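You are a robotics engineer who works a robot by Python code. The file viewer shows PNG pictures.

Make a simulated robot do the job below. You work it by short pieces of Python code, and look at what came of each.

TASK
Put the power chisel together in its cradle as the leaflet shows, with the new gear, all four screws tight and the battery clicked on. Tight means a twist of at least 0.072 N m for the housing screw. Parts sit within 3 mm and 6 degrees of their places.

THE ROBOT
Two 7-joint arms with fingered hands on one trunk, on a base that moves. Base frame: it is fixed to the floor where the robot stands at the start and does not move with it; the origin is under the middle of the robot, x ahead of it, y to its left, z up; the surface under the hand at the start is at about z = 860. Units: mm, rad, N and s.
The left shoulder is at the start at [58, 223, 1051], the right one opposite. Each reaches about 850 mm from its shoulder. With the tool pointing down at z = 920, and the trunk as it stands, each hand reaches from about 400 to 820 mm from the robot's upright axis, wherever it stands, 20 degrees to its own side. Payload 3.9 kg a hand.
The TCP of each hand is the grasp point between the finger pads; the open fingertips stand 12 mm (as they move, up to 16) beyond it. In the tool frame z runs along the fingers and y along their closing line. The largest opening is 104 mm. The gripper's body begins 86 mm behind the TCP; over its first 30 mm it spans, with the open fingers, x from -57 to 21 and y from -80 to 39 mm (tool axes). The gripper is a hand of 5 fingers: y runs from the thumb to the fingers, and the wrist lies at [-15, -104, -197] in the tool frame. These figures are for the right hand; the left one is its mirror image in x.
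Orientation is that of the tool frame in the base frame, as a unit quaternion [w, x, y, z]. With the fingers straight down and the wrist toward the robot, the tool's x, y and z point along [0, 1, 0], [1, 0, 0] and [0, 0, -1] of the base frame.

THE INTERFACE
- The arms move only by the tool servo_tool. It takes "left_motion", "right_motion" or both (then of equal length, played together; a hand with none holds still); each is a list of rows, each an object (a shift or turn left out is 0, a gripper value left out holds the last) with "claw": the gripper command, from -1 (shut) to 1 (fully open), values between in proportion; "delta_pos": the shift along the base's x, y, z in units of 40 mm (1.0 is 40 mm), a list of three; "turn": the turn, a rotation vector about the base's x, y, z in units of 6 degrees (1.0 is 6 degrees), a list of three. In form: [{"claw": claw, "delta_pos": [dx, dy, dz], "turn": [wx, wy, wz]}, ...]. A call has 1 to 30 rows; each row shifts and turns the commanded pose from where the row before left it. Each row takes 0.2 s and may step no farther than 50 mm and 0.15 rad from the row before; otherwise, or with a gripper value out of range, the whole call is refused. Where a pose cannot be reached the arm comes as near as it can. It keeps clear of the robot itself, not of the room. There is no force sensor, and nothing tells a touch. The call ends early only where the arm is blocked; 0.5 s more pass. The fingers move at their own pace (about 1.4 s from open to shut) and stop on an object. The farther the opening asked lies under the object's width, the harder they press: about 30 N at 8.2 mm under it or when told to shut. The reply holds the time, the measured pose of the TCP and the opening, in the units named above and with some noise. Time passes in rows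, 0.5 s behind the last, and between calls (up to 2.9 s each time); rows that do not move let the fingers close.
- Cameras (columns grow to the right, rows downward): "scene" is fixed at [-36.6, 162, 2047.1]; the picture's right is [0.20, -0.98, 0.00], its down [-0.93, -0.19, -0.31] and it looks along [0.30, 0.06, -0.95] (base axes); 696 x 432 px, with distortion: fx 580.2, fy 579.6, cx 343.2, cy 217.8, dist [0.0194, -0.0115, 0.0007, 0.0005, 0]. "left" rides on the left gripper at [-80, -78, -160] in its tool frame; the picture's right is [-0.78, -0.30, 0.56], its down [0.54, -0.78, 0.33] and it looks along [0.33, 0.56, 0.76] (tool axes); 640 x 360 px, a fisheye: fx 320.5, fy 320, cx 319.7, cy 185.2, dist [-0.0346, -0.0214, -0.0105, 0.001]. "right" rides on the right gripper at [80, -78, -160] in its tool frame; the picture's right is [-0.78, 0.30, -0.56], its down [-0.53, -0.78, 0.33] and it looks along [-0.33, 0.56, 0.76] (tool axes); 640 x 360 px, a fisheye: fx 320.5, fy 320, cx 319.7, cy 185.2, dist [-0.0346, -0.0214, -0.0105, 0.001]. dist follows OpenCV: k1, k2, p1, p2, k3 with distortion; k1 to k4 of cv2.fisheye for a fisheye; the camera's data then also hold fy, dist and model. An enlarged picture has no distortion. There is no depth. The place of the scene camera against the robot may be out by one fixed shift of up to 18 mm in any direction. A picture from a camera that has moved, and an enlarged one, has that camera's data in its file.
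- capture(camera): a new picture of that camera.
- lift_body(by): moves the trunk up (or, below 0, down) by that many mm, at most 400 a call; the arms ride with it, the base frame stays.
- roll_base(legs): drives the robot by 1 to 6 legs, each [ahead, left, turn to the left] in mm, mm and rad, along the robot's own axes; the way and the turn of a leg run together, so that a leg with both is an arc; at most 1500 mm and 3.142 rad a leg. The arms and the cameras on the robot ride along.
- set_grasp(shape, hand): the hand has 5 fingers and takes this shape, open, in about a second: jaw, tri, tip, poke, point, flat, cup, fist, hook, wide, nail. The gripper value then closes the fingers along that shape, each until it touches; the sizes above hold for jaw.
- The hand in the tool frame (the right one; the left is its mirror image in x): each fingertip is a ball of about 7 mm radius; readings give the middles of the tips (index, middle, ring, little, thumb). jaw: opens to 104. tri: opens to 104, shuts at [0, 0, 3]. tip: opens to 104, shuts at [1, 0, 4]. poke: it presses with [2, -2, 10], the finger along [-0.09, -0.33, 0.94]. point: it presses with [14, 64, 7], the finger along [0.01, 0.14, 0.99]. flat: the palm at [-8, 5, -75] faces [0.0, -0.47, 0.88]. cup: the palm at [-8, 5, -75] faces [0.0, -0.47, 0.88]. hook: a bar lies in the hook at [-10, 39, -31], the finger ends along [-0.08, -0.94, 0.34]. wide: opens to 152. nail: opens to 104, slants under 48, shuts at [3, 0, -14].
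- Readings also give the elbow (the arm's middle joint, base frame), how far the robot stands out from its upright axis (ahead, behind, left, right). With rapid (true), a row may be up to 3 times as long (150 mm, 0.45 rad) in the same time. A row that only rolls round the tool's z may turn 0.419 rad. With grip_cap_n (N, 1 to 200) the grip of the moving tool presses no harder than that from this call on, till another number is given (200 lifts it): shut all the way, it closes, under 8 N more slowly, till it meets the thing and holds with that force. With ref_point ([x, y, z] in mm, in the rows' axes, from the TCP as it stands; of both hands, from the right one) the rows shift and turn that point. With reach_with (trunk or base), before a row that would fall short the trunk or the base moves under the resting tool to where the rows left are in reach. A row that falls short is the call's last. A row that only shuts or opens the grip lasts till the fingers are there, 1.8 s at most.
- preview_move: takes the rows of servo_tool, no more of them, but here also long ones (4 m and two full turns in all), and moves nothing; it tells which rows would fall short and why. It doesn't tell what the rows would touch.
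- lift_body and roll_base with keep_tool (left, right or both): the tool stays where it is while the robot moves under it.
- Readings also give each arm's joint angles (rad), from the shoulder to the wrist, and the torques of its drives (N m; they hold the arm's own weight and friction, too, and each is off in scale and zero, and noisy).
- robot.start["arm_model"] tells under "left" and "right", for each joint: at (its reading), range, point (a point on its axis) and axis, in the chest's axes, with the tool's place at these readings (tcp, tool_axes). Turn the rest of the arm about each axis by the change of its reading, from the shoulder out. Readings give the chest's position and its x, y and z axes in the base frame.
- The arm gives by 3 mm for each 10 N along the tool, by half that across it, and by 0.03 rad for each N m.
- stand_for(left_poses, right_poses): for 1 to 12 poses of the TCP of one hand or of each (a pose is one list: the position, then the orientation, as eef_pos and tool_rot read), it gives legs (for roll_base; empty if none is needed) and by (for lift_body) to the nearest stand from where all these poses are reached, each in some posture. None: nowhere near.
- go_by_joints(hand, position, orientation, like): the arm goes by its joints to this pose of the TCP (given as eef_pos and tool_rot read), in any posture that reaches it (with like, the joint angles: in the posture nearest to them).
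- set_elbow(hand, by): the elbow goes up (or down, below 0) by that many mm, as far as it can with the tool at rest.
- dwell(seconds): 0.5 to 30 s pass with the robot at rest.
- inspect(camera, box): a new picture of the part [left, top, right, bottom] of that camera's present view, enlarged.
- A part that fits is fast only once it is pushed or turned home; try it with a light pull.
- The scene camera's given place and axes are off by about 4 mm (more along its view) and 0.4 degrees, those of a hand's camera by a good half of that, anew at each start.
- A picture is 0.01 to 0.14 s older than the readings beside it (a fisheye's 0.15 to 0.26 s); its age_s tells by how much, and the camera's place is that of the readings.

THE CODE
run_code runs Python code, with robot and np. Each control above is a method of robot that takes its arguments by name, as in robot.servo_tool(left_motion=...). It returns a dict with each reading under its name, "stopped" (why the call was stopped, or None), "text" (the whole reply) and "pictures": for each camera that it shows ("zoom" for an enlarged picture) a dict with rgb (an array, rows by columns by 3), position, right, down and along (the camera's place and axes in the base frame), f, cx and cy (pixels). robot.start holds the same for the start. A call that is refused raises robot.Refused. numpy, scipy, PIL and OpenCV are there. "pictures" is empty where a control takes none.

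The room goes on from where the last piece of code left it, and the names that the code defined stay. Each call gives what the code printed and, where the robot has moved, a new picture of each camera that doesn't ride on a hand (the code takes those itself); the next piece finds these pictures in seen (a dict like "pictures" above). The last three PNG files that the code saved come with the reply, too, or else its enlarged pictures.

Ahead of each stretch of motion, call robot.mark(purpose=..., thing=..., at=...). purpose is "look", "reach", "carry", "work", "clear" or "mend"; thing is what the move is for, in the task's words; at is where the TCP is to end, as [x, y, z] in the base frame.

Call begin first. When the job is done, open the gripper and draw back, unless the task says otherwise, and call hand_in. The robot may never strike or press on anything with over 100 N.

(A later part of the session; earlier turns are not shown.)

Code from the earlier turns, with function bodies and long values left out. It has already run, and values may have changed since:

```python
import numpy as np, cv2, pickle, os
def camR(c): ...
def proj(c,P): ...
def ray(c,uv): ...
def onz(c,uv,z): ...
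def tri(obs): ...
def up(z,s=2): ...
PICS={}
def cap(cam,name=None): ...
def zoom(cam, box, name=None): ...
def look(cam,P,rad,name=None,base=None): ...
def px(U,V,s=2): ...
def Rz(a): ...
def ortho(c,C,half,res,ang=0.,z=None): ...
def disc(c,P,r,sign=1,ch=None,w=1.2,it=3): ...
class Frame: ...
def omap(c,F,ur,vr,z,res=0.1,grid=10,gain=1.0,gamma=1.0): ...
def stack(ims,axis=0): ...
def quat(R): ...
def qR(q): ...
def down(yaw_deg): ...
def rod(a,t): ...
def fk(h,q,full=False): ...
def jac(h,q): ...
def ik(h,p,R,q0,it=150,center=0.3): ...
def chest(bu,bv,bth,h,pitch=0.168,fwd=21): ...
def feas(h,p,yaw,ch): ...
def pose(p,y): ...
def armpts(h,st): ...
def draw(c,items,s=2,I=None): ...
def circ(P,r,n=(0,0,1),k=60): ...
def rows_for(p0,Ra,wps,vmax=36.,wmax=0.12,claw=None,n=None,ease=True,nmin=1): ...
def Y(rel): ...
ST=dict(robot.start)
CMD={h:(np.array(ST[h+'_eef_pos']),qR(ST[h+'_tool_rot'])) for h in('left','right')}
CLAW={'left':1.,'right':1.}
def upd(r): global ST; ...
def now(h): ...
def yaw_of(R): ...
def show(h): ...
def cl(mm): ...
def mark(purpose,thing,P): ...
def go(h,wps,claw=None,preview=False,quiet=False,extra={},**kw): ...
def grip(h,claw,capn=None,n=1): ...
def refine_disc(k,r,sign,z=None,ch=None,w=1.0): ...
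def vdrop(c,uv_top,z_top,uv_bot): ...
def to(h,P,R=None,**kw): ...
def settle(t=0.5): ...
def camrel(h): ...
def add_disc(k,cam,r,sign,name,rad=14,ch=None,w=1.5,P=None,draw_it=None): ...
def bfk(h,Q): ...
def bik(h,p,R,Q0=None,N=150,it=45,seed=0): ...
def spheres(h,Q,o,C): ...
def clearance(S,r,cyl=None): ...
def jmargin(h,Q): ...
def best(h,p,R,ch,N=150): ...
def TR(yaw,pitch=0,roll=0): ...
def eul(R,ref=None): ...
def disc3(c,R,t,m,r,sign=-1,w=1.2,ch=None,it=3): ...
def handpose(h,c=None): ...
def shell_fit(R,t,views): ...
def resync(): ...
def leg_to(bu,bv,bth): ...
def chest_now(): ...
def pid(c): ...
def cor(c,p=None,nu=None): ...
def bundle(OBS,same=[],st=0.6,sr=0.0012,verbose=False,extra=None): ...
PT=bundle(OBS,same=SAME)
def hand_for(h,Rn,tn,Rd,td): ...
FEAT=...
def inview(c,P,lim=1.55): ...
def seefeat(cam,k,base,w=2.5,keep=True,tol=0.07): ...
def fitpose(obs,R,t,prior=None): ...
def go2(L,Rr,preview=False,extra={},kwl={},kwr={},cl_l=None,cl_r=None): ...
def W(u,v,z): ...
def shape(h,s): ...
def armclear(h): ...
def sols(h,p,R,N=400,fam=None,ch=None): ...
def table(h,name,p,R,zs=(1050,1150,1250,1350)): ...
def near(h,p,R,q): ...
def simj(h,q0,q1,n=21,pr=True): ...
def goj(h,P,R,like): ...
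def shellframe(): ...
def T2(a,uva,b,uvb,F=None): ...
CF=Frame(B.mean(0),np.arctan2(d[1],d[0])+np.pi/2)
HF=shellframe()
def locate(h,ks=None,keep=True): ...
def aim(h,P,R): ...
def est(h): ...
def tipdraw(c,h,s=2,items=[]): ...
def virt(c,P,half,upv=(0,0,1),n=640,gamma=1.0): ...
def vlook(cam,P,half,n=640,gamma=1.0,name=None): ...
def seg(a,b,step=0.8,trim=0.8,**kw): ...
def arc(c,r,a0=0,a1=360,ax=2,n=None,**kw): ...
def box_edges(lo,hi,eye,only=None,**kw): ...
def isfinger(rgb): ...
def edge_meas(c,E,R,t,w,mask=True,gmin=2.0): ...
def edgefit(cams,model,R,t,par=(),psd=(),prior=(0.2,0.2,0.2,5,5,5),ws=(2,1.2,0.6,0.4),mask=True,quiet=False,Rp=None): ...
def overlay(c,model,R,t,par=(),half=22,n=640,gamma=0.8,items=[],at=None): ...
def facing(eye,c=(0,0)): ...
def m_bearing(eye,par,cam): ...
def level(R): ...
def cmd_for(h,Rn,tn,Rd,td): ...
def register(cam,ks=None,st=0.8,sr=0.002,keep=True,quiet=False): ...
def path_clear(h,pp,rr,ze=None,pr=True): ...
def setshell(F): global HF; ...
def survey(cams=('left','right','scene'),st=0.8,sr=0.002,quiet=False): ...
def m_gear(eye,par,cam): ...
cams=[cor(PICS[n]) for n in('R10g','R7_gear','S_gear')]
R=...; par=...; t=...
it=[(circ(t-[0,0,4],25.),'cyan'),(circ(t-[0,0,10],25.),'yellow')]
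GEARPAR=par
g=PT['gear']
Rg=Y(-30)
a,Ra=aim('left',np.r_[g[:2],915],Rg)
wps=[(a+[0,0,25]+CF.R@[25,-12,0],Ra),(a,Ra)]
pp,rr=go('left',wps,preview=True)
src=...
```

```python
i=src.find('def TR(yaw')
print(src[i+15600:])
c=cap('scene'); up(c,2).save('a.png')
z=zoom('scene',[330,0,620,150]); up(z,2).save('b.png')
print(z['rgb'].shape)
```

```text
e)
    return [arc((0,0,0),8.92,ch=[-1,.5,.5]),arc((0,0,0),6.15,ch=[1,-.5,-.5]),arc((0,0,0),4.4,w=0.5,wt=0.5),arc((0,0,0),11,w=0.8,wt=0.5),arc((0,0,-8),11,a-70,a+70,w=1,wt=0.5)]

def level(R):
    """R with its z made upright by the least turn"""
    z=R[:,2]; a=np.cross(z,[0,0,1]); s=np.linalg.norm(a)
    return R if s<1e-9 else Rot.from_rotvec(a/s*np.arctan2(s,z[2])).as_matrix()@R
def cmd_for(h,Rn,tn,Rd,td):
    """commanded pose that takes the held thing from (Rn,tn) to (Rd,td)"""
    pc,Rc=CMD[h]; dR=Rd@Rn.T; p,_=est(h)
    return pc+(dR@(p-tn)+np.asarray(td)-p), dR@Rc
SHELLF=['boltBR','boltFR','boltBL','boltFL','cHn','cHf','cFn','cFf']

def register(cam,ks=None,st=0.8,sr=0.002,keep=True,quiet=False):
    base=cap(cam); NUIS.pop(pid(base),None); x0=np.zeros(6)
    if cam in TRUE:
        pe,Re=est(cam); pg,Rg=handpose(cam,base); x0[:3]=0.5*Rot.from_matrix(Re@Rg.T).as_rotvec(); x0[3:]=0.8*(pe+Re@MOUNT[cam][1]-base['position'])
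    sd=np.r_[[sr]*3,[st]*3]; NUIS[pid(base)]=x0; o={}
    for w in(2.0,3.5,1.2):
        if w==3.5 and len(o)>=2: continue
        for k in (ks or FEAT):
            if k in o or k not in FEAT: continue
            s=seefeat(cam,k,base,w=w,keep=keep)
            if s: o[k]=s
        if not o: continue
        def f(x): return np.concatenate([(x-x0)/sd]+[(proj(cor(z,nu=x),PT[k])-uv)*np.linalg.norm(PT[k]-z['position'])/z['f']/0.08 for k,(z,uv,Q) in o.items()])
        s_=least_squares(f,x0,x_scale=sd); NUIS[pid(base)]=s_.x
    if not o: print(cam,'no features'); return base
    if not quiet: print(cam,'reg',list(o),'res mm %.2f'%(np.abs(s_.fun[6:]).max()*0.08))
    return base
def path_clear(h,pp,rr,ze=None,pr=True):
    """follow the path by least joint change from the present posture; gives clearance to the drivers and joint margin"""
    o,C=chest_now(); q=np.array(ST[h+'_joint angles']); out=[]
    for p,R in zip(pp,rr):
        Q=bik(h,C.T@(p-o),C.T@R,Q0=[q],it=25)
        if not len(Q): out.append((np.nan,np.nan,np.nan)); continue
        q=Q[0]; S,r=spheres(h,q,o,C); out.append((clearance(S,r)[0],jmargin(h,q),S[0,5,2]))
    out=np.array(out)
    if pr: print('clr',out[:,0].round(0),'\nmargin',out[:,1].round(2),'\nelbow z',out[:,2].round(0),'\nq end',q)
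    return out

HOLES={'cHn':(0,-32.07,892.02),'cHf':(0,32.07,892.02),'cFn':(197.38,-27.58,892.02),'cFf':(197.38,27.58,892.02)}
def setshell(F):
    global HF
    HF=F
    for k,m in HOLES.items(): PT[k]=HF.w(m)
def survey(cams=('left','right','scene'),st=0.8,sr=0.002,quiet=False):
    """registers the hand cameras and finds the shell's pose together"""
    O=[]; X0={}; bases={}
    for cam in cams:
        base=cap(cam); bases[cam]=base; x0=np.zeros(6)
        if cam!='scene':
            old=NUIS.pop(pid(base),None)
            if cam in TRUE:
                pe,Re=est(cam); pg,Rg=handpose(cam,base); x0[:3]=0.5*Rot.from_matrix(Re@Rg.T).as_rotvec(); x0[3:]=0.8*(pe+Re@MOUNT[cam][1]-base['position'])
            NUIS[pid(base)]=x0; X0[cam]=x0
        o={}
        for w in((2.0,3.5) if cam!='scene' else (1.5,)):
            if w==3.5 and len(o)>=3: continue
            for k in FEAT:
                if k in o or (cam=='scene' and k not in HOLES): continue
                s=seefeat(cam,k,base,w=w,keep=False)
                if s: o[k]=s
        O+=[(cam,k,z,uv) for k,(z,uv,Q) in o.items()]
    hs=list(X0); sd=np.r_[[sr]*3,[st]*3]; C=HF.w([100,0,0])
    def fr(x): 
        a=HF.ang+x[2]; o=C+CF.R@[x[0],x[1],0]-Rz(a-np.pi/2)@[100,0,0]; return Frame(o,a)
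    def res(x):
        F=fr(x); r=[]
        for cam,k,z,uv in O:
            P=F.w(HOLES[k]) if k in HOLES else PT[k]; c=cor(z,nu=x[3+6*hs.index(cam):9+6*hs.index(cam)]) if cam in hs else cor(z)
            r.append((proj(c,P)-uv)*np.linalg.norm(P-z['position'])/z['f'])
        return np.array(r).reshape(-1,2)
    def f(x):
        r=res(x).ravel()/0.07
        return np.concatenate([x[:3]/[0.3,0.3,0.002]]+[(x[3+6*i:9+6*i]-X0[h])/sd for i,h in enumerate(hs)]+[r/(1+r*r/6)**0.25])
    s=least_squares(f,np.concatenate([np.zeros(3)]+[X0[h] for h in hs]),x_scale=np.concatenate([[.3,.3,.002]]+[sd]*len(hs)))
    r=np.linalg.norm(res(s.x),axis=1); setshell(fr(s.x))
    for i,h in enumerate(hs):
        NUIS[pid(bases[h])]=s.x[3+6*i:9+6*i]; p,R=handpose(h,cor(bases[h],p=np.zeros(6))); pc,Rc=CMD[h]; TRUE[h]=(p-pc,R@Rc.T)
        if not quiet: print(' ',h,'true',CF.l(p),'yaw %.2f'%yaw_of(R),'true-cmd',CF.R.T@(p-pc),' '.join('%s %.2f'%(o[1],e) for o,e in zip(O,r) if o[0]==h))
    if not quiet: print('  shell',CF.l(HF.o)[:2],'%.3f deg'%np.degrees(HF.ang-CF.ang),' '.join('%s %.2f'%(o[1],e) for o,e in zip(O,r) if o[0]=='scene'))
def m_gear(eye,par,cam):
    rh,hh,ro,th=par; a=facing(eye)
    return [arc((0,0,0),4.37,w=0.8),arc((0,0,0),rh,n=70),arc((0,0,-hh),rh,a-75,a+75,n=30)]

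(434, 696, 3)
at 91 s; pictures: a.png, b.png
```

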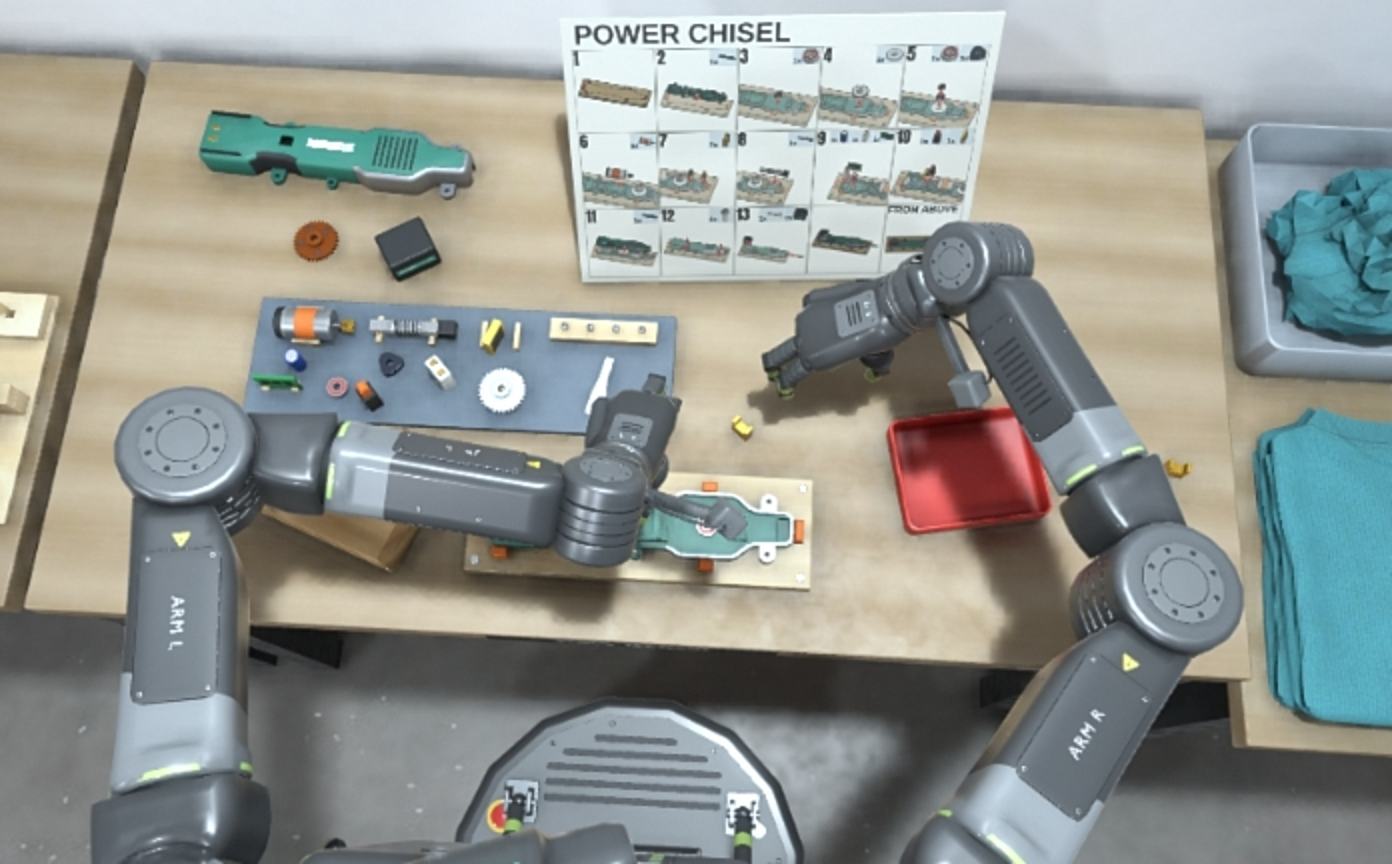

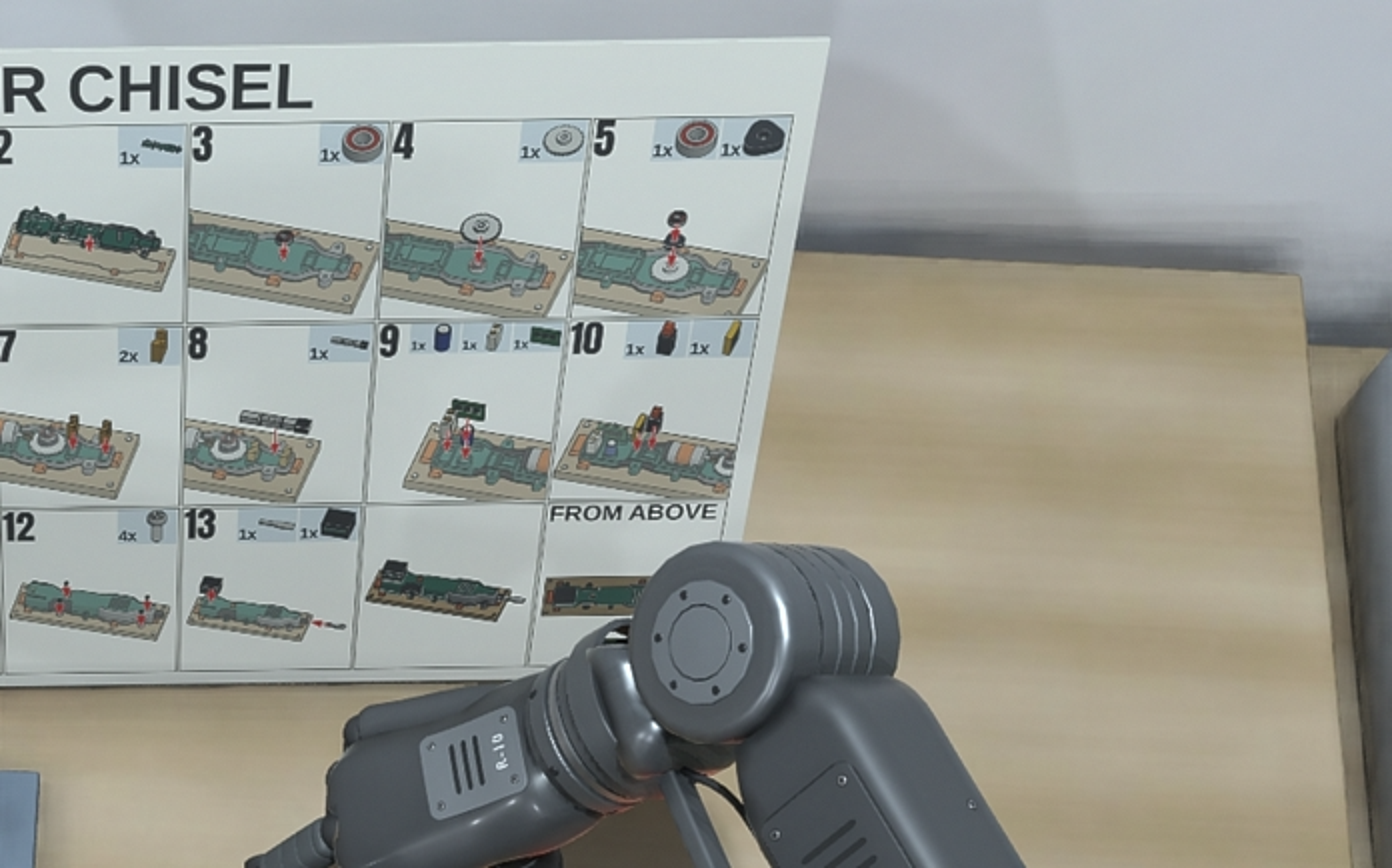

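```python
show('left'); print(ST['chest position'], ST['chest axes'])
print([ (CF.l(w[0]),yaw_of(w[1])) for w in wps])
def elbow_table(h,p,R,fam=None,N=300):
    o,C=chest_now(); Q=bik(h,C.T@(CF.w(p)-o),C.T@R,N=N)
    if not len(Q): print('none'); return
    q0=np.array(ST[h+'_joint angles'])
    S,r=spheres(h,Q,o,C); c=clearance(S,r); m=jmargin(h,Q); ez=S[:,5,2]
    ok=(np.sign(Q[:,5])==np.sign(q0[5]))&(np.abs(Q[:,0]-q0[0])<1.6)&(np.abs(Q[:,2]-q0[2])<1.8)
    idx=np.where(ok)[0]; idx=idx[np.argsort(ez[idx])]; last=-1e9
    for i in idx:
        if ez[i]>last+20 and ez[i]>1140: last=ez[i]; print('  elbow',S[i,5].round(0),'clr %.0f margin %.2f'%(c[i],m[i]),Q[i])
for yaw in(-30,0):
    print('gear yaw',yaw); elbow_table('left',[-156.85,137.15,884],Y(yaw))
print('pin'); elbow_table('left',CF.l(HF.w([135.3,0,905])),Y(0))
print(GEARPAR)
```

```text
left t 90.4 uvz [ 12.16  44.54 967.3 ] yaw -7.97 err [ 2.16 -0.46  2.3 ] [0.41 0.02 0.03] open 95.4 tri stopped None
   q [ 1.46  0.28 -1.74  1.92  0.74 -1.42  1.62] tau [14.69  0.11  5.6   0.98 -0.77 -0.19 -0.03] elbow [-317.  -55. 1210.]
   tips [[-8.7, 56.0, 3.1], [9.3, 55.0, 5.5], [24.8, -7.2, -55.1], [36.6, -9.2, -61.4], [-1.7, -57.9, 1.7]]
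[-185.7, 236.8, 1252.0] [[0.9893, 0.146, -0.0051], [-0.146, 0.9893, 0.0011], [0.0053, -0.0003, 1.0]]
[(array([-135.27,  127.07,  938.64]), np.float64(-29.94912288396577)), (array([-160.27,  139.07,  913.64]), np.float64(-29.94912288396577))]
gear yaw -30
  elbow [-446. -141. 1142.] clr -1 margin 0.87 [ 1.12  0.73 -1.47  1.64  0.89 -0.81  0.55]
  elbow [-446. -132. 1165.] clr 2 margin 0.87 [ 1.23  0.73 -1.62  1.64  0.92 -0.74  0.63]
  elbow [-444. -122. 1189.] clr 9 margin 0.79 [ 1.34  0.72 -1.78  1.64  0.93 -0.67  0.71]
  elbow [-438. -113. 1213.] clr 18 margin 0.63 [ 1.45  0.7  -1.94  1.64  0.93 -0.59  0.8 ]
  elbow [-429. -103. 1237.] clr 22 margin 0.47 [ 1.55  0.66 -2.09  1.64  0.92 -0.52  0.91]
  elbow [-415.  -94. 1262.] clr 28 margin 0.31 [ 1.65  0.6  -2.25  1.64  0.89 -0.43  1.06]
  elbow [-384.  -80. 1299.] clr 35 margin 0.08 [ 1.78  0.49 -2.49  1.64  0.72 -0.31  1.39]
gear yaw 0
  elbow [-424. -124. 1141.] clr 6 margin 0.81 [ 1.15  0.65 -1.53  1.71  0.58 -1.14  1.27]
  elbow [-423. -113. 1167.] clr 15 margin 0.81 [ 1.26  0.65 -1.69  1.71  0.62 -1.08  1.36]
  elbow [-420. -105. 1188.] clr 23 margin 0.75 [ 1.35  0.63 -1.81  1.71  0.64 -1.04  1.44]
  elbow [-412.  -95. 1215.] clr 32 margin 0.60 [ 1.46  0.6  -1.97  1.71  0.67 -0.97  1.53]
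  elbow [-400.  -85. 1242.] clr 41 margin 0.44 [ 1.57  0.55 -2.13  1.71  0.7  -0.9   1.64]
  elbow [-381.  -76. 1271.] clr 50 margin 0.27 [ 1.68  0.49 -2.29  1.71  0.72 -0.82  1.76]
  elbow [-361.  -69. 1295.] clr 57 margin 0.14 [ 1.76  0.41 -2.42  1.71  0.72 -0.75  1.88]
  elbow [-337.  -64. 1316.] clr 63 margin 0.01 [ 1.83  0.33 -2.55  1.71  0.71 -0.67  2.02]
pin
  elbow [-244.  -63. 1142.] clr 41 margin 0.40 [ 1.24  0.06 -1.74  1.79  0.57 -1.61  1.8 ]
  elbow [-235.  -52. 1178.] clr 73 margin 0.44 [ 1.36  0.04 -1.86  1.79  0.67 -1.53  1.91]
  elbow [-227.  -48. 1202.] clr 97 margin 0.41 [ 1.44  0.01 -1.93  1.79  0.73 -1.47  1.97]
  elbow [-217.  -46. 1224.] clr 119 margin 0.38 [ 1.51 -0.02 -2.    1.79  0.78 -1.41  2.04]
  elbow [-183.  -50. 1284.] clr 188 margin 0.27 [ 1.71 -0.13 -2.18  1.79  0.91 -1.23  2.2 ]
[ 9.01  4.31 25.    6.  ]
at 91 s; pictures: none, as the robot has not moved
```

```python
G=PT['gear'].copy(); print(CF.l(G))
mark('reach','new white gear',[G[0],G[1],883.9])
r=upd(robot.set_elbow(hand='left',by=55)); show('left')
pp,rr=go('left',wps,claw=(cl(62),0.0,0.7),preview=True)
path_clear('left',pp,rr)
```

```text
[-156.85  137.18  888.24]
left t 91.9 uvz [ 11.78  44.7  967.5 ] yaw -8.13 err [ 1.78 -0.3   2.5 ] [-0.18 -0.14 -0.13] open 98.6 tri stopped None
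   q [ 1.64  0.24 -1.93  1.91  0.83 -1.27  1.75] tau [14.56  1.03  5.69 -0.19 -0.69 -0.38 -0.09] elbow [-303.  -49. 1267.]
   tips [[-8.7, 59.2, 3.5], [8.4, 59.0, 3.7], [24.8, -7.2, -55.1], [36.6, -9.2, -61.4], [0.5, -59.1, 1.5]]
7 rows: every row is in reach
left fingertips at the last pose, as now bent (base frame): [[389.0, 423.0, 910.0], [395.0, 439.0, 909.0], [340.0, 479.0, 968.0], [343.0, 490.0, 974.0], [283.0, 475.0, 911.0]]
clr [131. 131. 132. 116.  96.  76.  57.  49.] 
margin [0.6  0.59 0.59 0.55 0.5  0.44 0.41 0.4 ] 
elbow z [1268. 1270. 1274. 1276. 1278. 1281. 1274. 1269.] 
q end [ 1.66  0.66 -2.17  1.67  1.01 -0.5   0.9 ]
at 92 s; pictures: scene
```

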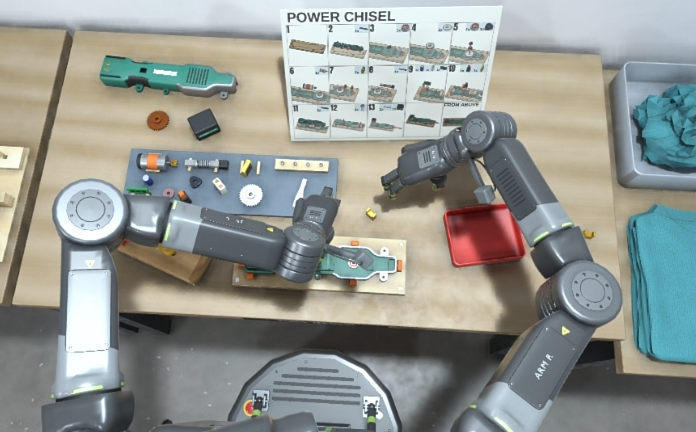

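```python
go('left',wps,claw=(cl(62),0.0,0.7)); settle(); print('arm clearance',armclear('left'))
survey()
c=cor(cap('left')); p,R=est('left')
tips=[p+R@np.array(t) for t in ST['left_fingertips']]
print([CF.l(t).round(1) for t in tips])
it=[(circ(W(*CF.l(t)[:2],883),7,[0,0,1]),'cyan') for t in (tips[0],tips[1],tips[4])]
tipdraw(c,'left',items=it).save('a.png')
v=vlook('left',G,60,n=900); draw(v,it,s=1).save('b.png')
```

```text
left t 94.3 uvz [-159.02  135.98  914.8 ] yaw -29.99 err [ 1.24 -3.08  1.16] [-0.08  0.22 -0.04] open 60.7 tri stopped None
   q [ 1.66  0.66 -2.15  1.68  1.   -0.53  0.9 ] tau [15.47 -0.3   5.42 -0.77 -0.36  0.24  0.01] elbow [-431. -106. 1269.]
   tips [[-9.9, 38.3, 4.2], [9.3, 38.8, 4.1], [24.8, -7.2, -55.1], [36.4, -7.5, -61.3], [0.0, -39.3, 3.2]]
arm clearance 49.73260914416592
  left true [-158.2   136.32  913.32] yaw -30.09 true-cmd [ 2.07 -2.75 -0.32] gear 0.75 boltBL 0.11 cHf 0.04
  right true [180.92 135.32 974.1 ] yaw 100.06 true-cmd [ 2.67  0.6  -0.9 ] gear 0.89 boltBR 0.06 boltFR 0.07 cHn 0.03 cHf 0.10 cFn 0.03 cFf 0.04
  shell [-66.15  -0.36] 0.036 deg cHn 0.06 cHf 0.02 cFn 0.02 cFf 0.04
[array([-130.4,  164.5,  908.9]), array([-146.8,  174.5,  909. ]), array([-183.1,  142.8,  968.5]), array([-193.2,  148.4,  974.7]), array([-177.9,  102.3,  910.4])]
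at 95 s; pictures: scene, a.png, b.png
```

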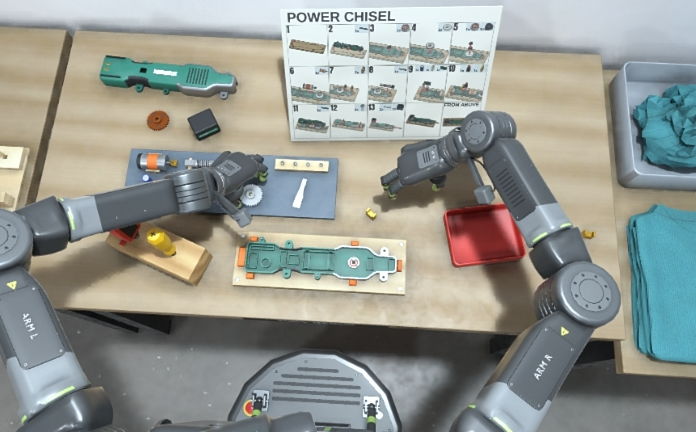

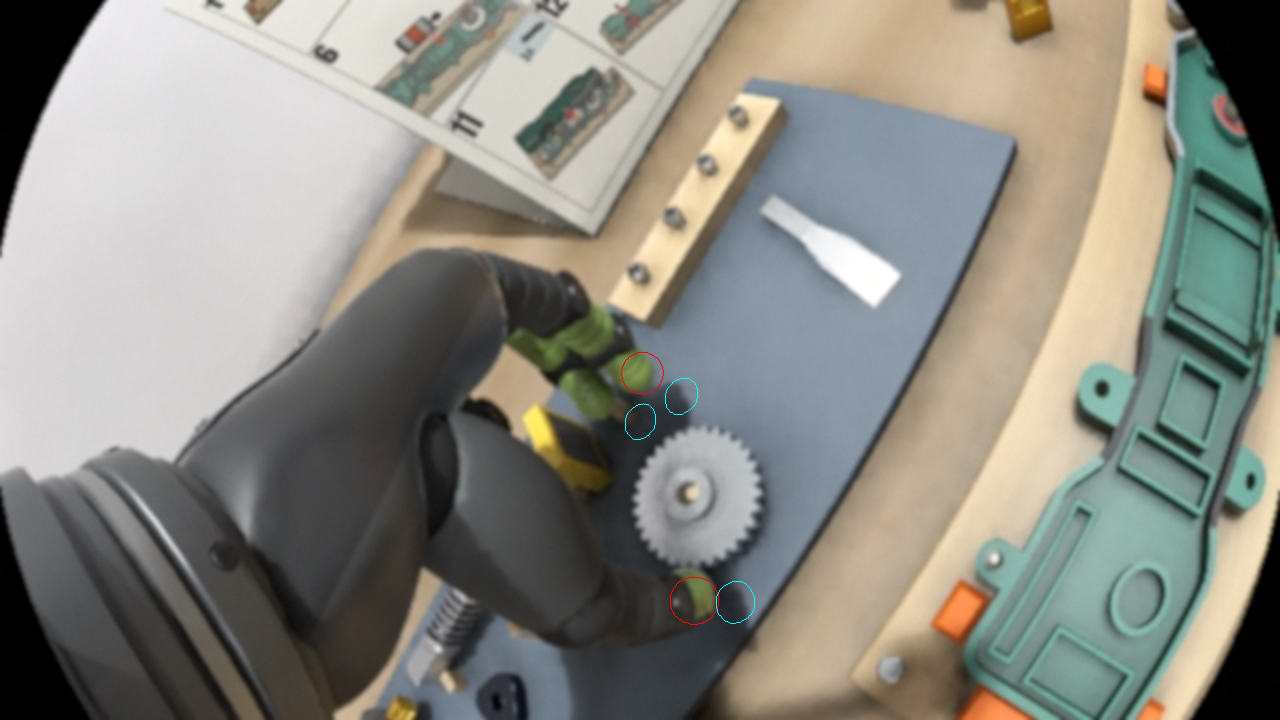

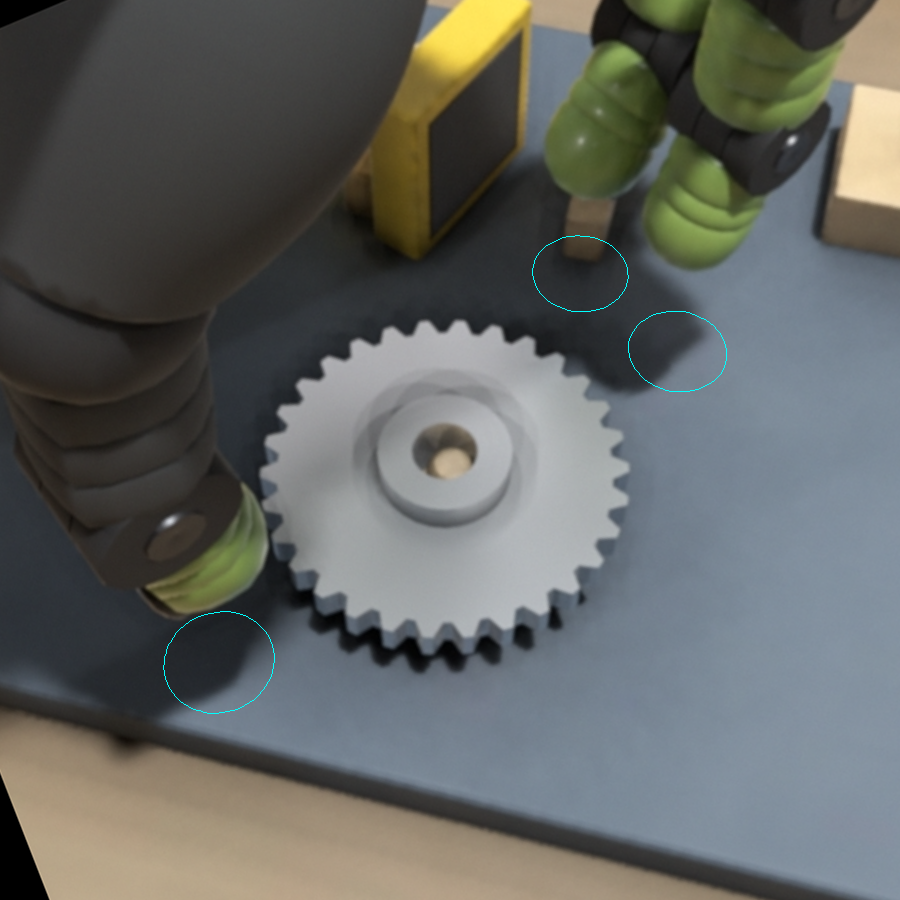

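```python
FEAT.pop('gear',None)
survey()
cL=cor(look('left',G,32)); cR=cor(look('right',G,32)); cS=cor(look('scene',G,40))
for cams in([cL],[cR],[cL,cR]):
    Rg,tg,pg=edgefit(cams,m_gear,CF.R,G,GEARPAR,psd=[.01,.3,.01,.01],prior=(.002,.002,1e-4,3,3,0.3))
stack([overlay(c,m_gear,Rg,tg,pg,half=30) for c in(cL,cR)],1).save('a.png')
print(CF.l(onz(v,[585,228],879.6)),CF.l(onz(v,[585,260],869.6)))
```

```text
left true [-158.29  136.31  913.31] yaw -30.07 true-cmd [ 1.97 -2.76 -0.33] boltBL 0.01 cHf 0.01
  right true [180.93 135.18 974.32] yaw 100.06 true-cmd [ 2.67  0.47 -0.68] boltBR 0.01 boltFR 0.00 cHn 0.01 cHf 0.01 cFn 0.01 cFf 0.01
  shell [-66.17  -0.37] 0.040 deg cHn 0.04 cHf 0.02 cFn 0.01 cFf 0.04
fit [-157.57  136.72  888.22] ypr [ 0.   -0.01 -0.02] par [ 9.01  4.81 25.    6.  ] sd [0.11 0.11 0.01] [0.06 0.17 0.27 0.01 0.14 0.01 0.01] inliers ['138/145']
fit [-158.46  136.77  888.21] ypr [ 0.   -0.03 -0.01] par [ 9.01  4.18 25.    6.  ] sd [0.11 0.11 0.01] [0.51 0.09 0.29 0.01 0.12 0.01 0.01] inliers ['118/143']
fit [-157.51  136.49  888.7 ] ypr [ 0.   -0.04 -0.01] par [ 9.01  4.35 25.    6.  ] sd [0.11 0.11 0.01] [0.04 0.04 0.05 0.01 0.13 0.01 0.01] inliers ['116/144', '98/143']
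[-148.3  185.8  879.6] [-147.98  187.65  869.6 ]
at 95 s; pictures: a.png
```

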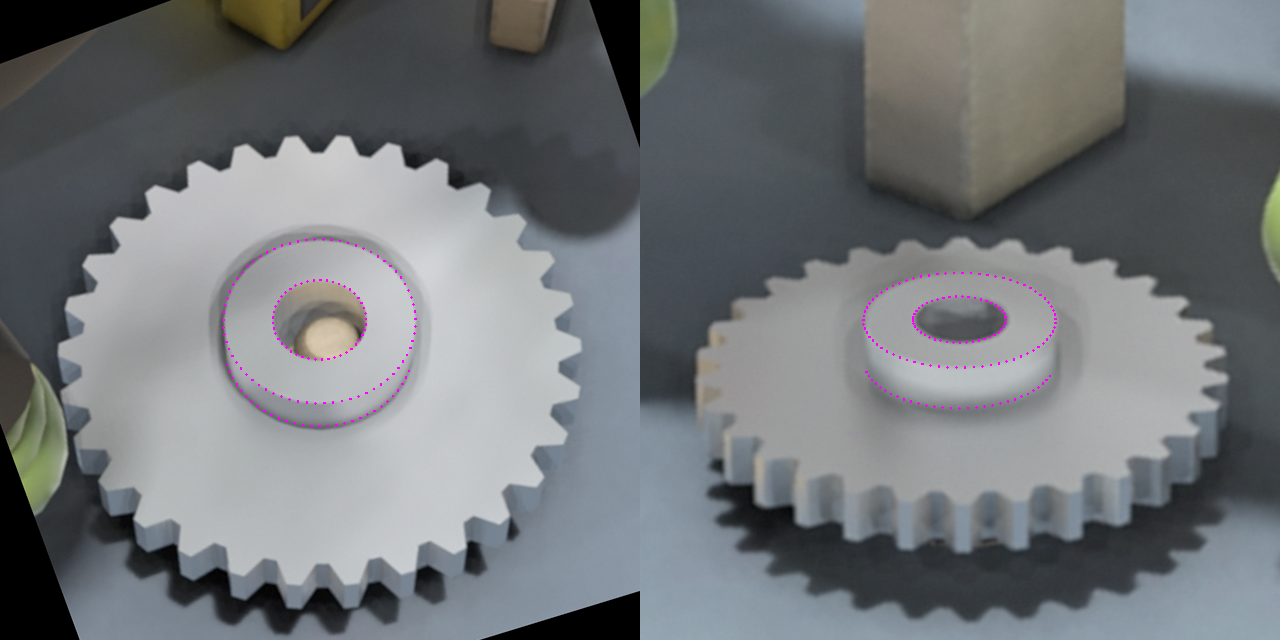

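```python
Rg0,tg0,GEARPAR=Rg,tg,np.array([9.01,4.5,25,5.5])
P,R=aim('left',W(-157.7,136.2,884.3),Y(-30))
go('left',[(P,R)],vmax=14); 
grip('left',cl(30),8); settle(1.0); show('left')
survey()
cL=cor(look('left',tg,32)); cR=cor(look('right',tg,32))
Rg,tg,pg=edgefit([cL,cR],m_gear,CF.R,tg,GEARPAR,psd=[.01,.3,.01,.01],prior=(.1,.1,1e-4,3,3,3))
stack([overlay(c,m_gear,Rg,tg,pg,half=45) for c in(cor(look('left',tg,52)),cor(look('right',tg,52)))],1).save('a.png')
```

```text
left t 95.9 uvz [-159.01  138.2   885.4 ] yaw -29.99 err [ 0.66 -0.76  0.77] [-0.03 -0.13 -0.11] open 60.8 tri stopped None
   q [ 1.59  0.64 -2.15  1.64  0.91 -0.49  0.96] tau [15.37  0.24  5.4  -0.44 -0.37  0.24  0.01] elbow [-430. -102. 1246.]
   tips [[-9.9, 38.3, 4.2], [9.3, 38.8, 4.1], [24.8, -7.2, -55.1], [36.4, -7.5, -61.3], [0.0, -39.3, 3.2]]
left t 97.2 uvz [-158.91  140.31  884.7 ] yaw -29.90 err [0.76 1.35 0.07] [-0.13 -0.18 -0.02] open 42.7 tri stopped None
   q [ 1.59  0.64 -2.15  1.64  0.91 -0.49  0.96] tau [16.42 -0.6   6.05 -0.13 -0.3   0.59 -0.01] elbow [-430. -102. 1246.]
   tips [[-7.9, 29.2, 3.7], [9.0, 27.0, 4.4], [24.7, -6.8, -59.9], [35.3, -6.7, -66.0], [-0.2, -29.7, 3.0]]
left t 98.2 uvz [-158.7   140.38  885.  ] yaw -29.90 err [0.97 1.42 0.37] [-0.03 -0.13 -0.02] open 41.4 tri stopped None
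   q [ 1.59  0.64 -2.15  1.64  0.91 -0.49  0.96] tau [16.21  0.19  5.82 -0.3  -0.33  0.55  0.02] elbow [-430. -102. 1246.]
   tips [[-8.8, 28.1, 4.3], [9.0, 27.0, 4.4], [24.9, -6.6, -64.9], [37.7, -5.6, -70.7], [-0.2, -29.7, 3.0]]
  left true [-158.16  137.17  884.27] yaw -29.97 true-cmd [ 1.52 -1.79 -0.36] cHf 0.00
  right true [180.73 135.12 974.36] yaw 100.07 true-cmd [ 2.47  0.4  -0.64] boltBR 0.01 boltFR 0.01 cHn 0.01 cHf 0.01 cFn 0.01 cFf 0.02
  shell [-66.16  -0.37] 0.041 deg cHn 0.04 cHf 0.02 cFn 0.01 cFf 0.03
fit [-156.22  137.75  888.61] ypr [ 0.   -0.65 -0.68] par [ 9.01  4.22 25.    5.5 ] sd [0.46 0.37 0.01] [0.05 0.05 0.05 0.01 0.09 0.01 0.01] inliers ['127/144', '96/142']
at 98 s; pictures: scene, a.png
```

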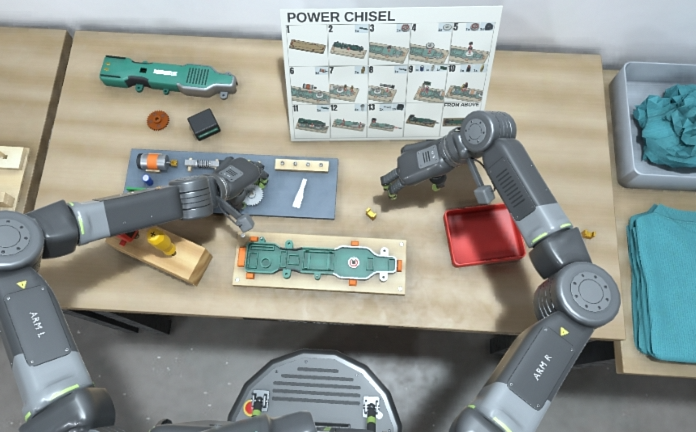

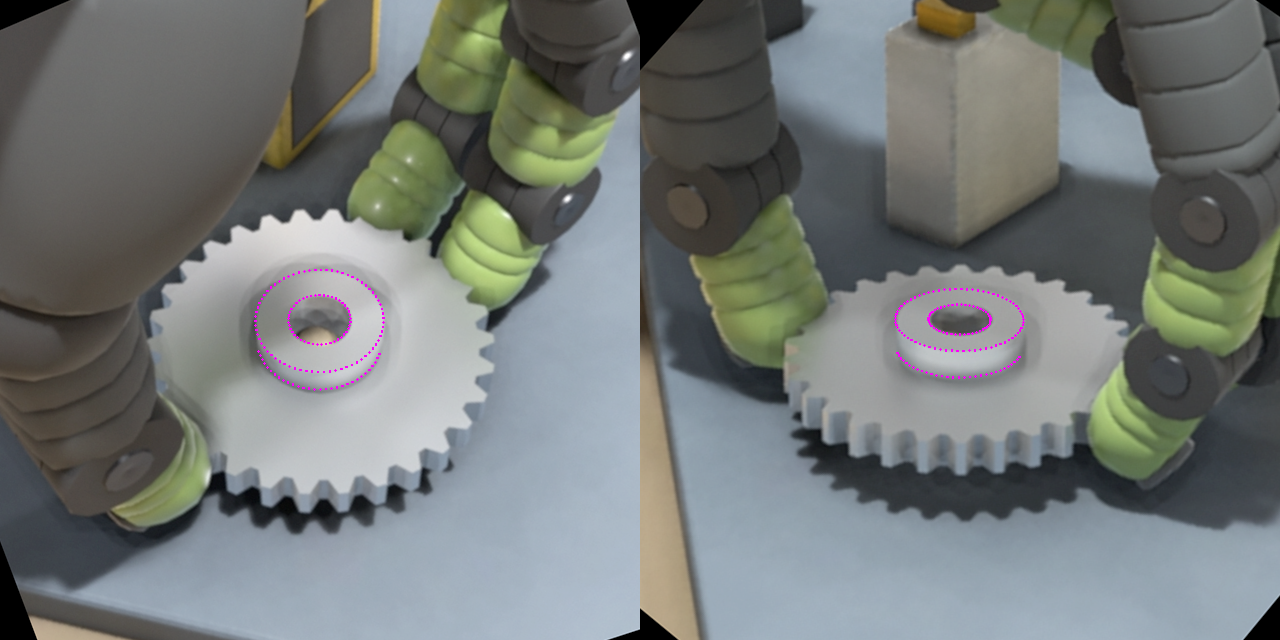

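```python
PIN=HF.w([135.3,0,920.1])
pe,Re=est('left'); HOLD=(Re.T@Rg,Re.T@(tg-pe))
def held(h='left'):
    pe,Re=est(h); return Re@HOLD[0],pe+Re@HOLD[1]
Rd=Rz(np.radians(30))@level(Rg)
P1,R1=cmd_for('left',Rg,tg,Rd,PIN+[0,0,21])
pc,Rc=CMD['left']
mark('carry','new white gear',P1+[0,0,-28])
wps=[(pc+[0,0,12],Rc),(pc+[0,0,28],Rc),(0.75*pc+0.25*P1+[0,0,50],Rz(np.radians(7))@Rc),(P1+CF.R@[-25,12,8],R1),(P1,R1)]
pp,rr=go('left',wps,preview=True,vmax=28); path_clear('left',pp,rr); print(CF.l(pp).round(0))
```

```text
13 rows: every row is in reach
left fingertips at the last pose, as now bent (base frame): [[261.0, 205.0, 933.0], [258.0, 222.0, 933.0], [222.0, 233.0, 1002.0], [220.0, 244.0, 1008.0], [202.0, 205.0, 933.0]]
clr [ 24.  35.  55.  72.  86.  96. 106. 116. 114. 111. 112. 118. 119. 118.] 
margin [0.41 0.41 0.42 0.46 0.5  0.53 0.56 0.57 0.56 0.57 0.59 0.5  0.44 0.41] 
elbow z [1247. 1256. 1270. 1274. 1274. 1270. 1264. 1259. 1254. 1248. 1242. 1235. 1229. 1226.] 
q end [ 1.51  0.01 -1.9   1.84  0.79 -1.51  1.97]
[[-160.  139.  885.]
 [-160.  139.  898.]
 [-156.  136.  923.]
 [-137.  125.  938.]
 [-115.  112.  946.]
 [ -93.   98.  948.]
 [ -71.   83.  948.]
 [ -49.   68.  947.]
 [ -27.   54.  947.]
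 [  -5.   39.  947.]
 [  18.   25.  946.]
 [  41.   12.  945.]
 [  58.    4.  940.]
 [  66.    0.  937.]]
at 98 s; pictures: scene
```

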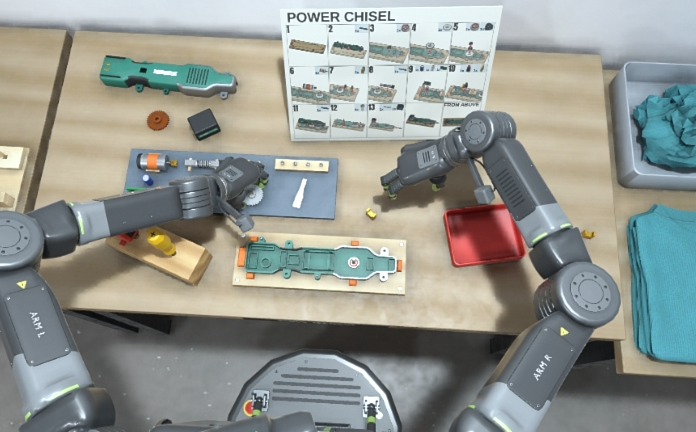

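```python
code='''
def segrows(h,segs):
    p,R=CMD[h]; rows=[]; PP=[p]; RR=[R]; c0=CLAW[h]
    for s in segs:
        wps=s[0]; kw=dict(s[1]) if len(s)>1 else {}
        c=kw.pop('claw',None)
        if c is not None and not np.isscalar(c): c=(c0,)+tuple(c)
        r,pp,rr=rows_for(p,R,wps,claw=c,**kw); rows+=r; PP+=list(pp[1:]); RR+=list(rr[1:]); p,R=pp[-1],rr[-1]
        if c is not None: c0=r[-1]['claw']
    return rows,np.array(PP),np.array(RR),c0
def gom(h,segs,preview=False,quiet=False,extra={}):
    rows,pp,rr,c0=segrows(h,segs)
    if preview:
        print(len(rows),'rows:',robot.preview_move(**{h+'_motion':rows[:30]})['text'].split('\\n')[0]); return pp,rr
    for i in range(0,len(rows),30):
        r=upd(robot.servo_tool(**{h+'_motion':rows[i:i+30]},**extra))
        if r['stopped']: print('STOPPED',r['stopped'],r['text']); break
    CMD[h]=(pp[-1],rr[-1]); CLAW[h]=c0
    if not quiet: show(h)
    return r
HELD={}
def hold(h,R,t):
    pe,Re=est(h); HELD[h]=(Re.T@R,Re.T@(t-pe))
def held(h='left'):
    pe,Re=est(h); return Re@HELD[h][0],pe+Re@HELD[h][1]
'''
exec(code); open('lib.py','a').write(code)
hold('left',Rg,tg)
gom('left',[([(pc+[0,0,12],Rc)],dict(vmax=6,ease=False)),(wps[1:],dict(vmax=30))]); settle(); survey()
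Rg,tg=held()
cL=cor(look('left',tg,32)); cR=cor(look('right',tg,32))
Rg,tg,pg=edgefit([cL,cR],m_gear,Rg,tg,GEARPAR,psd=[.01,.3,.01,.01],prior=(.1,.1,1e-4,3,3,3))
PIN=HF.w([135.3,0,920.1]); print('pin',CF.l(PIN))
stack([overlay(c,m_gear,Rg,tg,pg,half=45,at=tg-[0,0,12],items=[(circ(PIN,4,[0,0,1]),'cyan')]) for c in(cor(look('left',tg,62)),cor(look('right',tg,62)))],1).save('a.png')
```

```text
left t 102.3 uvz [ 66.17  -0.25 936.  ] yaw 0.05 err [ 0.01 -0.31 -1.13] [-0.06 -0.13 -0.06] open 42.3 tri stopped None
   q [ 1.5   0.01 -1.9   1.83  0.78 -1.51  1.96] tau [14.21  0.34  5.44  0.83 -0.86 -0.49 -0.01] elbow [-230.  -47. 1224.]
   tips [[-9.6, 29.5, 4.7], [7.9, 26.7, 3.2], [25.1, -3.5, -65.9], [37.7, -5.6, -70.7], [-0.7, -30.5, 3.6]]
  left true [ 67.63  -1.76 935.44] yaw -0.07 true-cmd [ 1.47 -1.82 -1.69] boltBR 0.02 boltFR 0.07 cHn 0.02 cFn 0.02 cFf 0.03
  right true [181.68 135.18 974.12] yaw 100.08 true-cmd [ 3.42  0.46 -0.88] boltBR 0.02 boltFR 0.02 cFn 0.03 cFf 0.03
  shell [-66.17  -0.36] 0.035 deg cHf 0.02 cFn 0.02 cFf 0.03
fit [ 70.     0.31 939.4 ] ypr [29.91  1.36  0.53] par [ 9.01  4.18 25.    5.5 ] sd [0.44 0.41 0.01] [0.05 0.03 0.06 0.01 0.11 0.01 0.01] inliers ['131/145', '117/137']
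pin [ 69.13  -0.28 920.1 ]
at 103 s; pictures: scene, a.png
```

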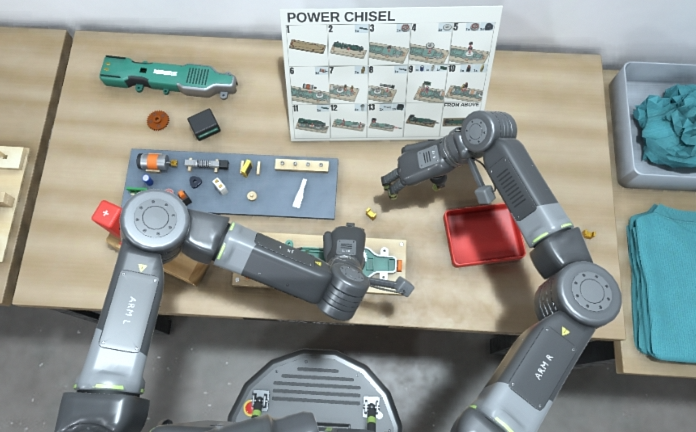

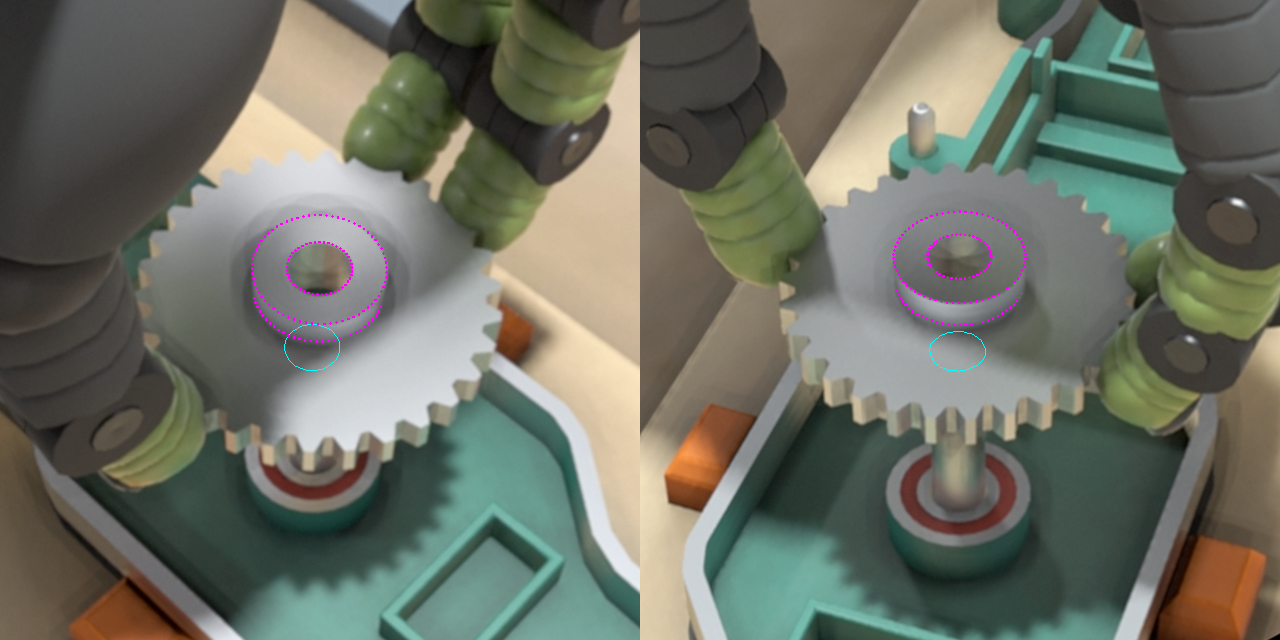

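```python
P1,R1=cmd_for('left',Rg,tg,level(Rg),PIN+[0,0,15.5]); hold('left',Rg,tg)
go('left',[(P1,R1)],vmax=3,quiet=True); settle(); survey()
Rg,tg=held()
cL=cor(look('left',tg,32)); cR=cor(look('right',tg,32))
Rg,tg,pg=edgefit([cL,cR],m_gear,Rg,tg,GEARPAR,psd=[.01,.3,.01,.01],prior=(.1,.1,1e-4,3,3,3))
PIN=HF.w([135.3,0,920.1]); print('pin',CF.l(PIN))
stack([overlay(c,m_gear,Rg,tg,pg,half=45,at=tg-[0,0,12],items=[(circ(PIN,4,[0,0,1]),'cyan')]) for c in(cor(look('left',tg,62)),cor(look('right',tg,62)))],1).save('a.png')
up(vlook('right',W(-157.5,136.6,875),25),1).save('b.png')
```

```text
left true [ 67.18  -1.12 933.06] yaw -0.05 true-cmd [ 1.79 -0.61 -0.21] boltBR 0.00 boltFR 0.05 cHn 0.01 cFn 0.06 cFf 0.03
  right true [181.75 135.19 974.14] yaw 100.07 true-cmd [ 3.49  0.47 -0.86] boltBR 0.00 boltFR 0.01 cFn 0.01 cFf 0.01
  shell [-66.18  -0.35] 0.031 deg cHf 0.04 cFn 0.03 cFf 0.03
fit [ 68.61   0.62 936.9 ] ypr [29.91  0.02  0.83] par [ 9.01  4.13 25.    5.5 ] sd [0.43 0.38 0.01] [0.05 0.03 0.06 0.01 0.1  0.01 0.01] inliers ['125/143', '128/143']
pin [ 69.12  -0.28 920.1 ]
at 104 s; pictures: scene, a.png, b.png
```

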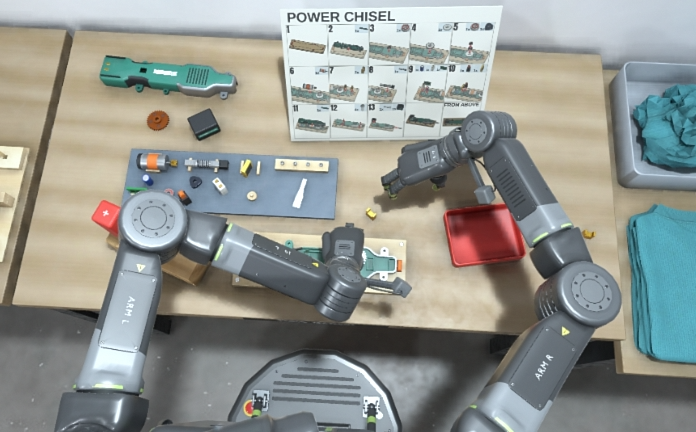

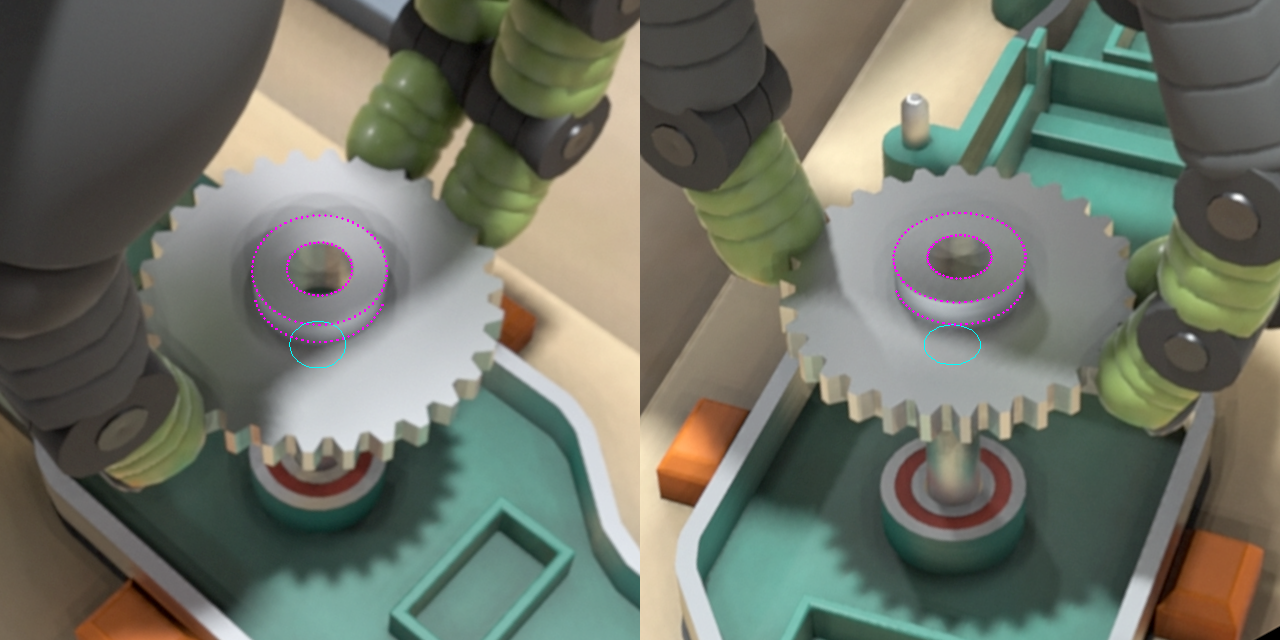

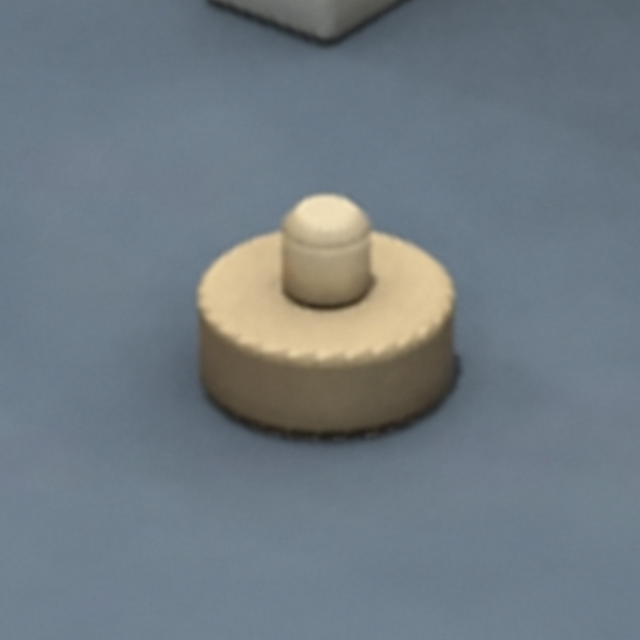

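```python
P1,R1=cmd_for('left',Rg,tg,Rg,PIN+[0,0,8]); hold('left',Rg,tg); pc,Rc=CMD['left']
go('left',[(np.r_[P1[:2],pc[2]-3],R1),(P1,R1)],vmax=3,quiet=True); settle(); survey()
Rg,tg=held(); print('expected',CF.l(tg))
cL=cor(look('left',tg,32)); cR=cor(look('right',tg,32))
Rg,tg,pg=edgefit([cL,cR],m_gear,Rg,tg,GEARPAR,psd=[.01,.3,.01,.01],prior=(.1,.1,1e-4,3,3,3))
PIN=HF.w([135.3,0,920.1]); print('pin',CF.l(PIN))
stack([overlay(c,m_gear,Rg,tg,pg,half=45,at=tg-[0,0,12],items=[(circ(PIN,4,[0,0,1]),'cyan')]) for c in(cor(look('left',tg,62)),cor(look('right',tg,62)))],1).save('a.png')
```

```text
left true [ 67.52  -2.9  924.27] yaw -0.05 true-cmd [ 1.61 -1.49 -0.19] boltBR 0.01 boltFR 0.06 cHn 0.01 cFn 0.04 cFf 0.04
  right true [181.81 135.22 974.16] yaw 100.07 true-cmd [ 3.55  0.5  -0.84] boltBR 0.01 boltFR 0.01 cFn 0.02 cFf 0.02
  shell [-66.14  -0.39] 0.003 deg cHf 0.02 cFn 0.03 cFf 0.03
expected [ 68.95  -1.16 928.11]
fit [ 69.48  -0.86 928.24] ypr [29.91  0.13  0.69] par [ 9.01  4.58 25.    5.5 ] sd [0.42 0.39 0.01] [0.05 0.03 0.06 0.01 0.1  0.01 0.01] inliers ['124/144', '130/143']
pin [ 69.16  -0.38 920.1 ]
at 106 s; pictures: scene, a.png
```

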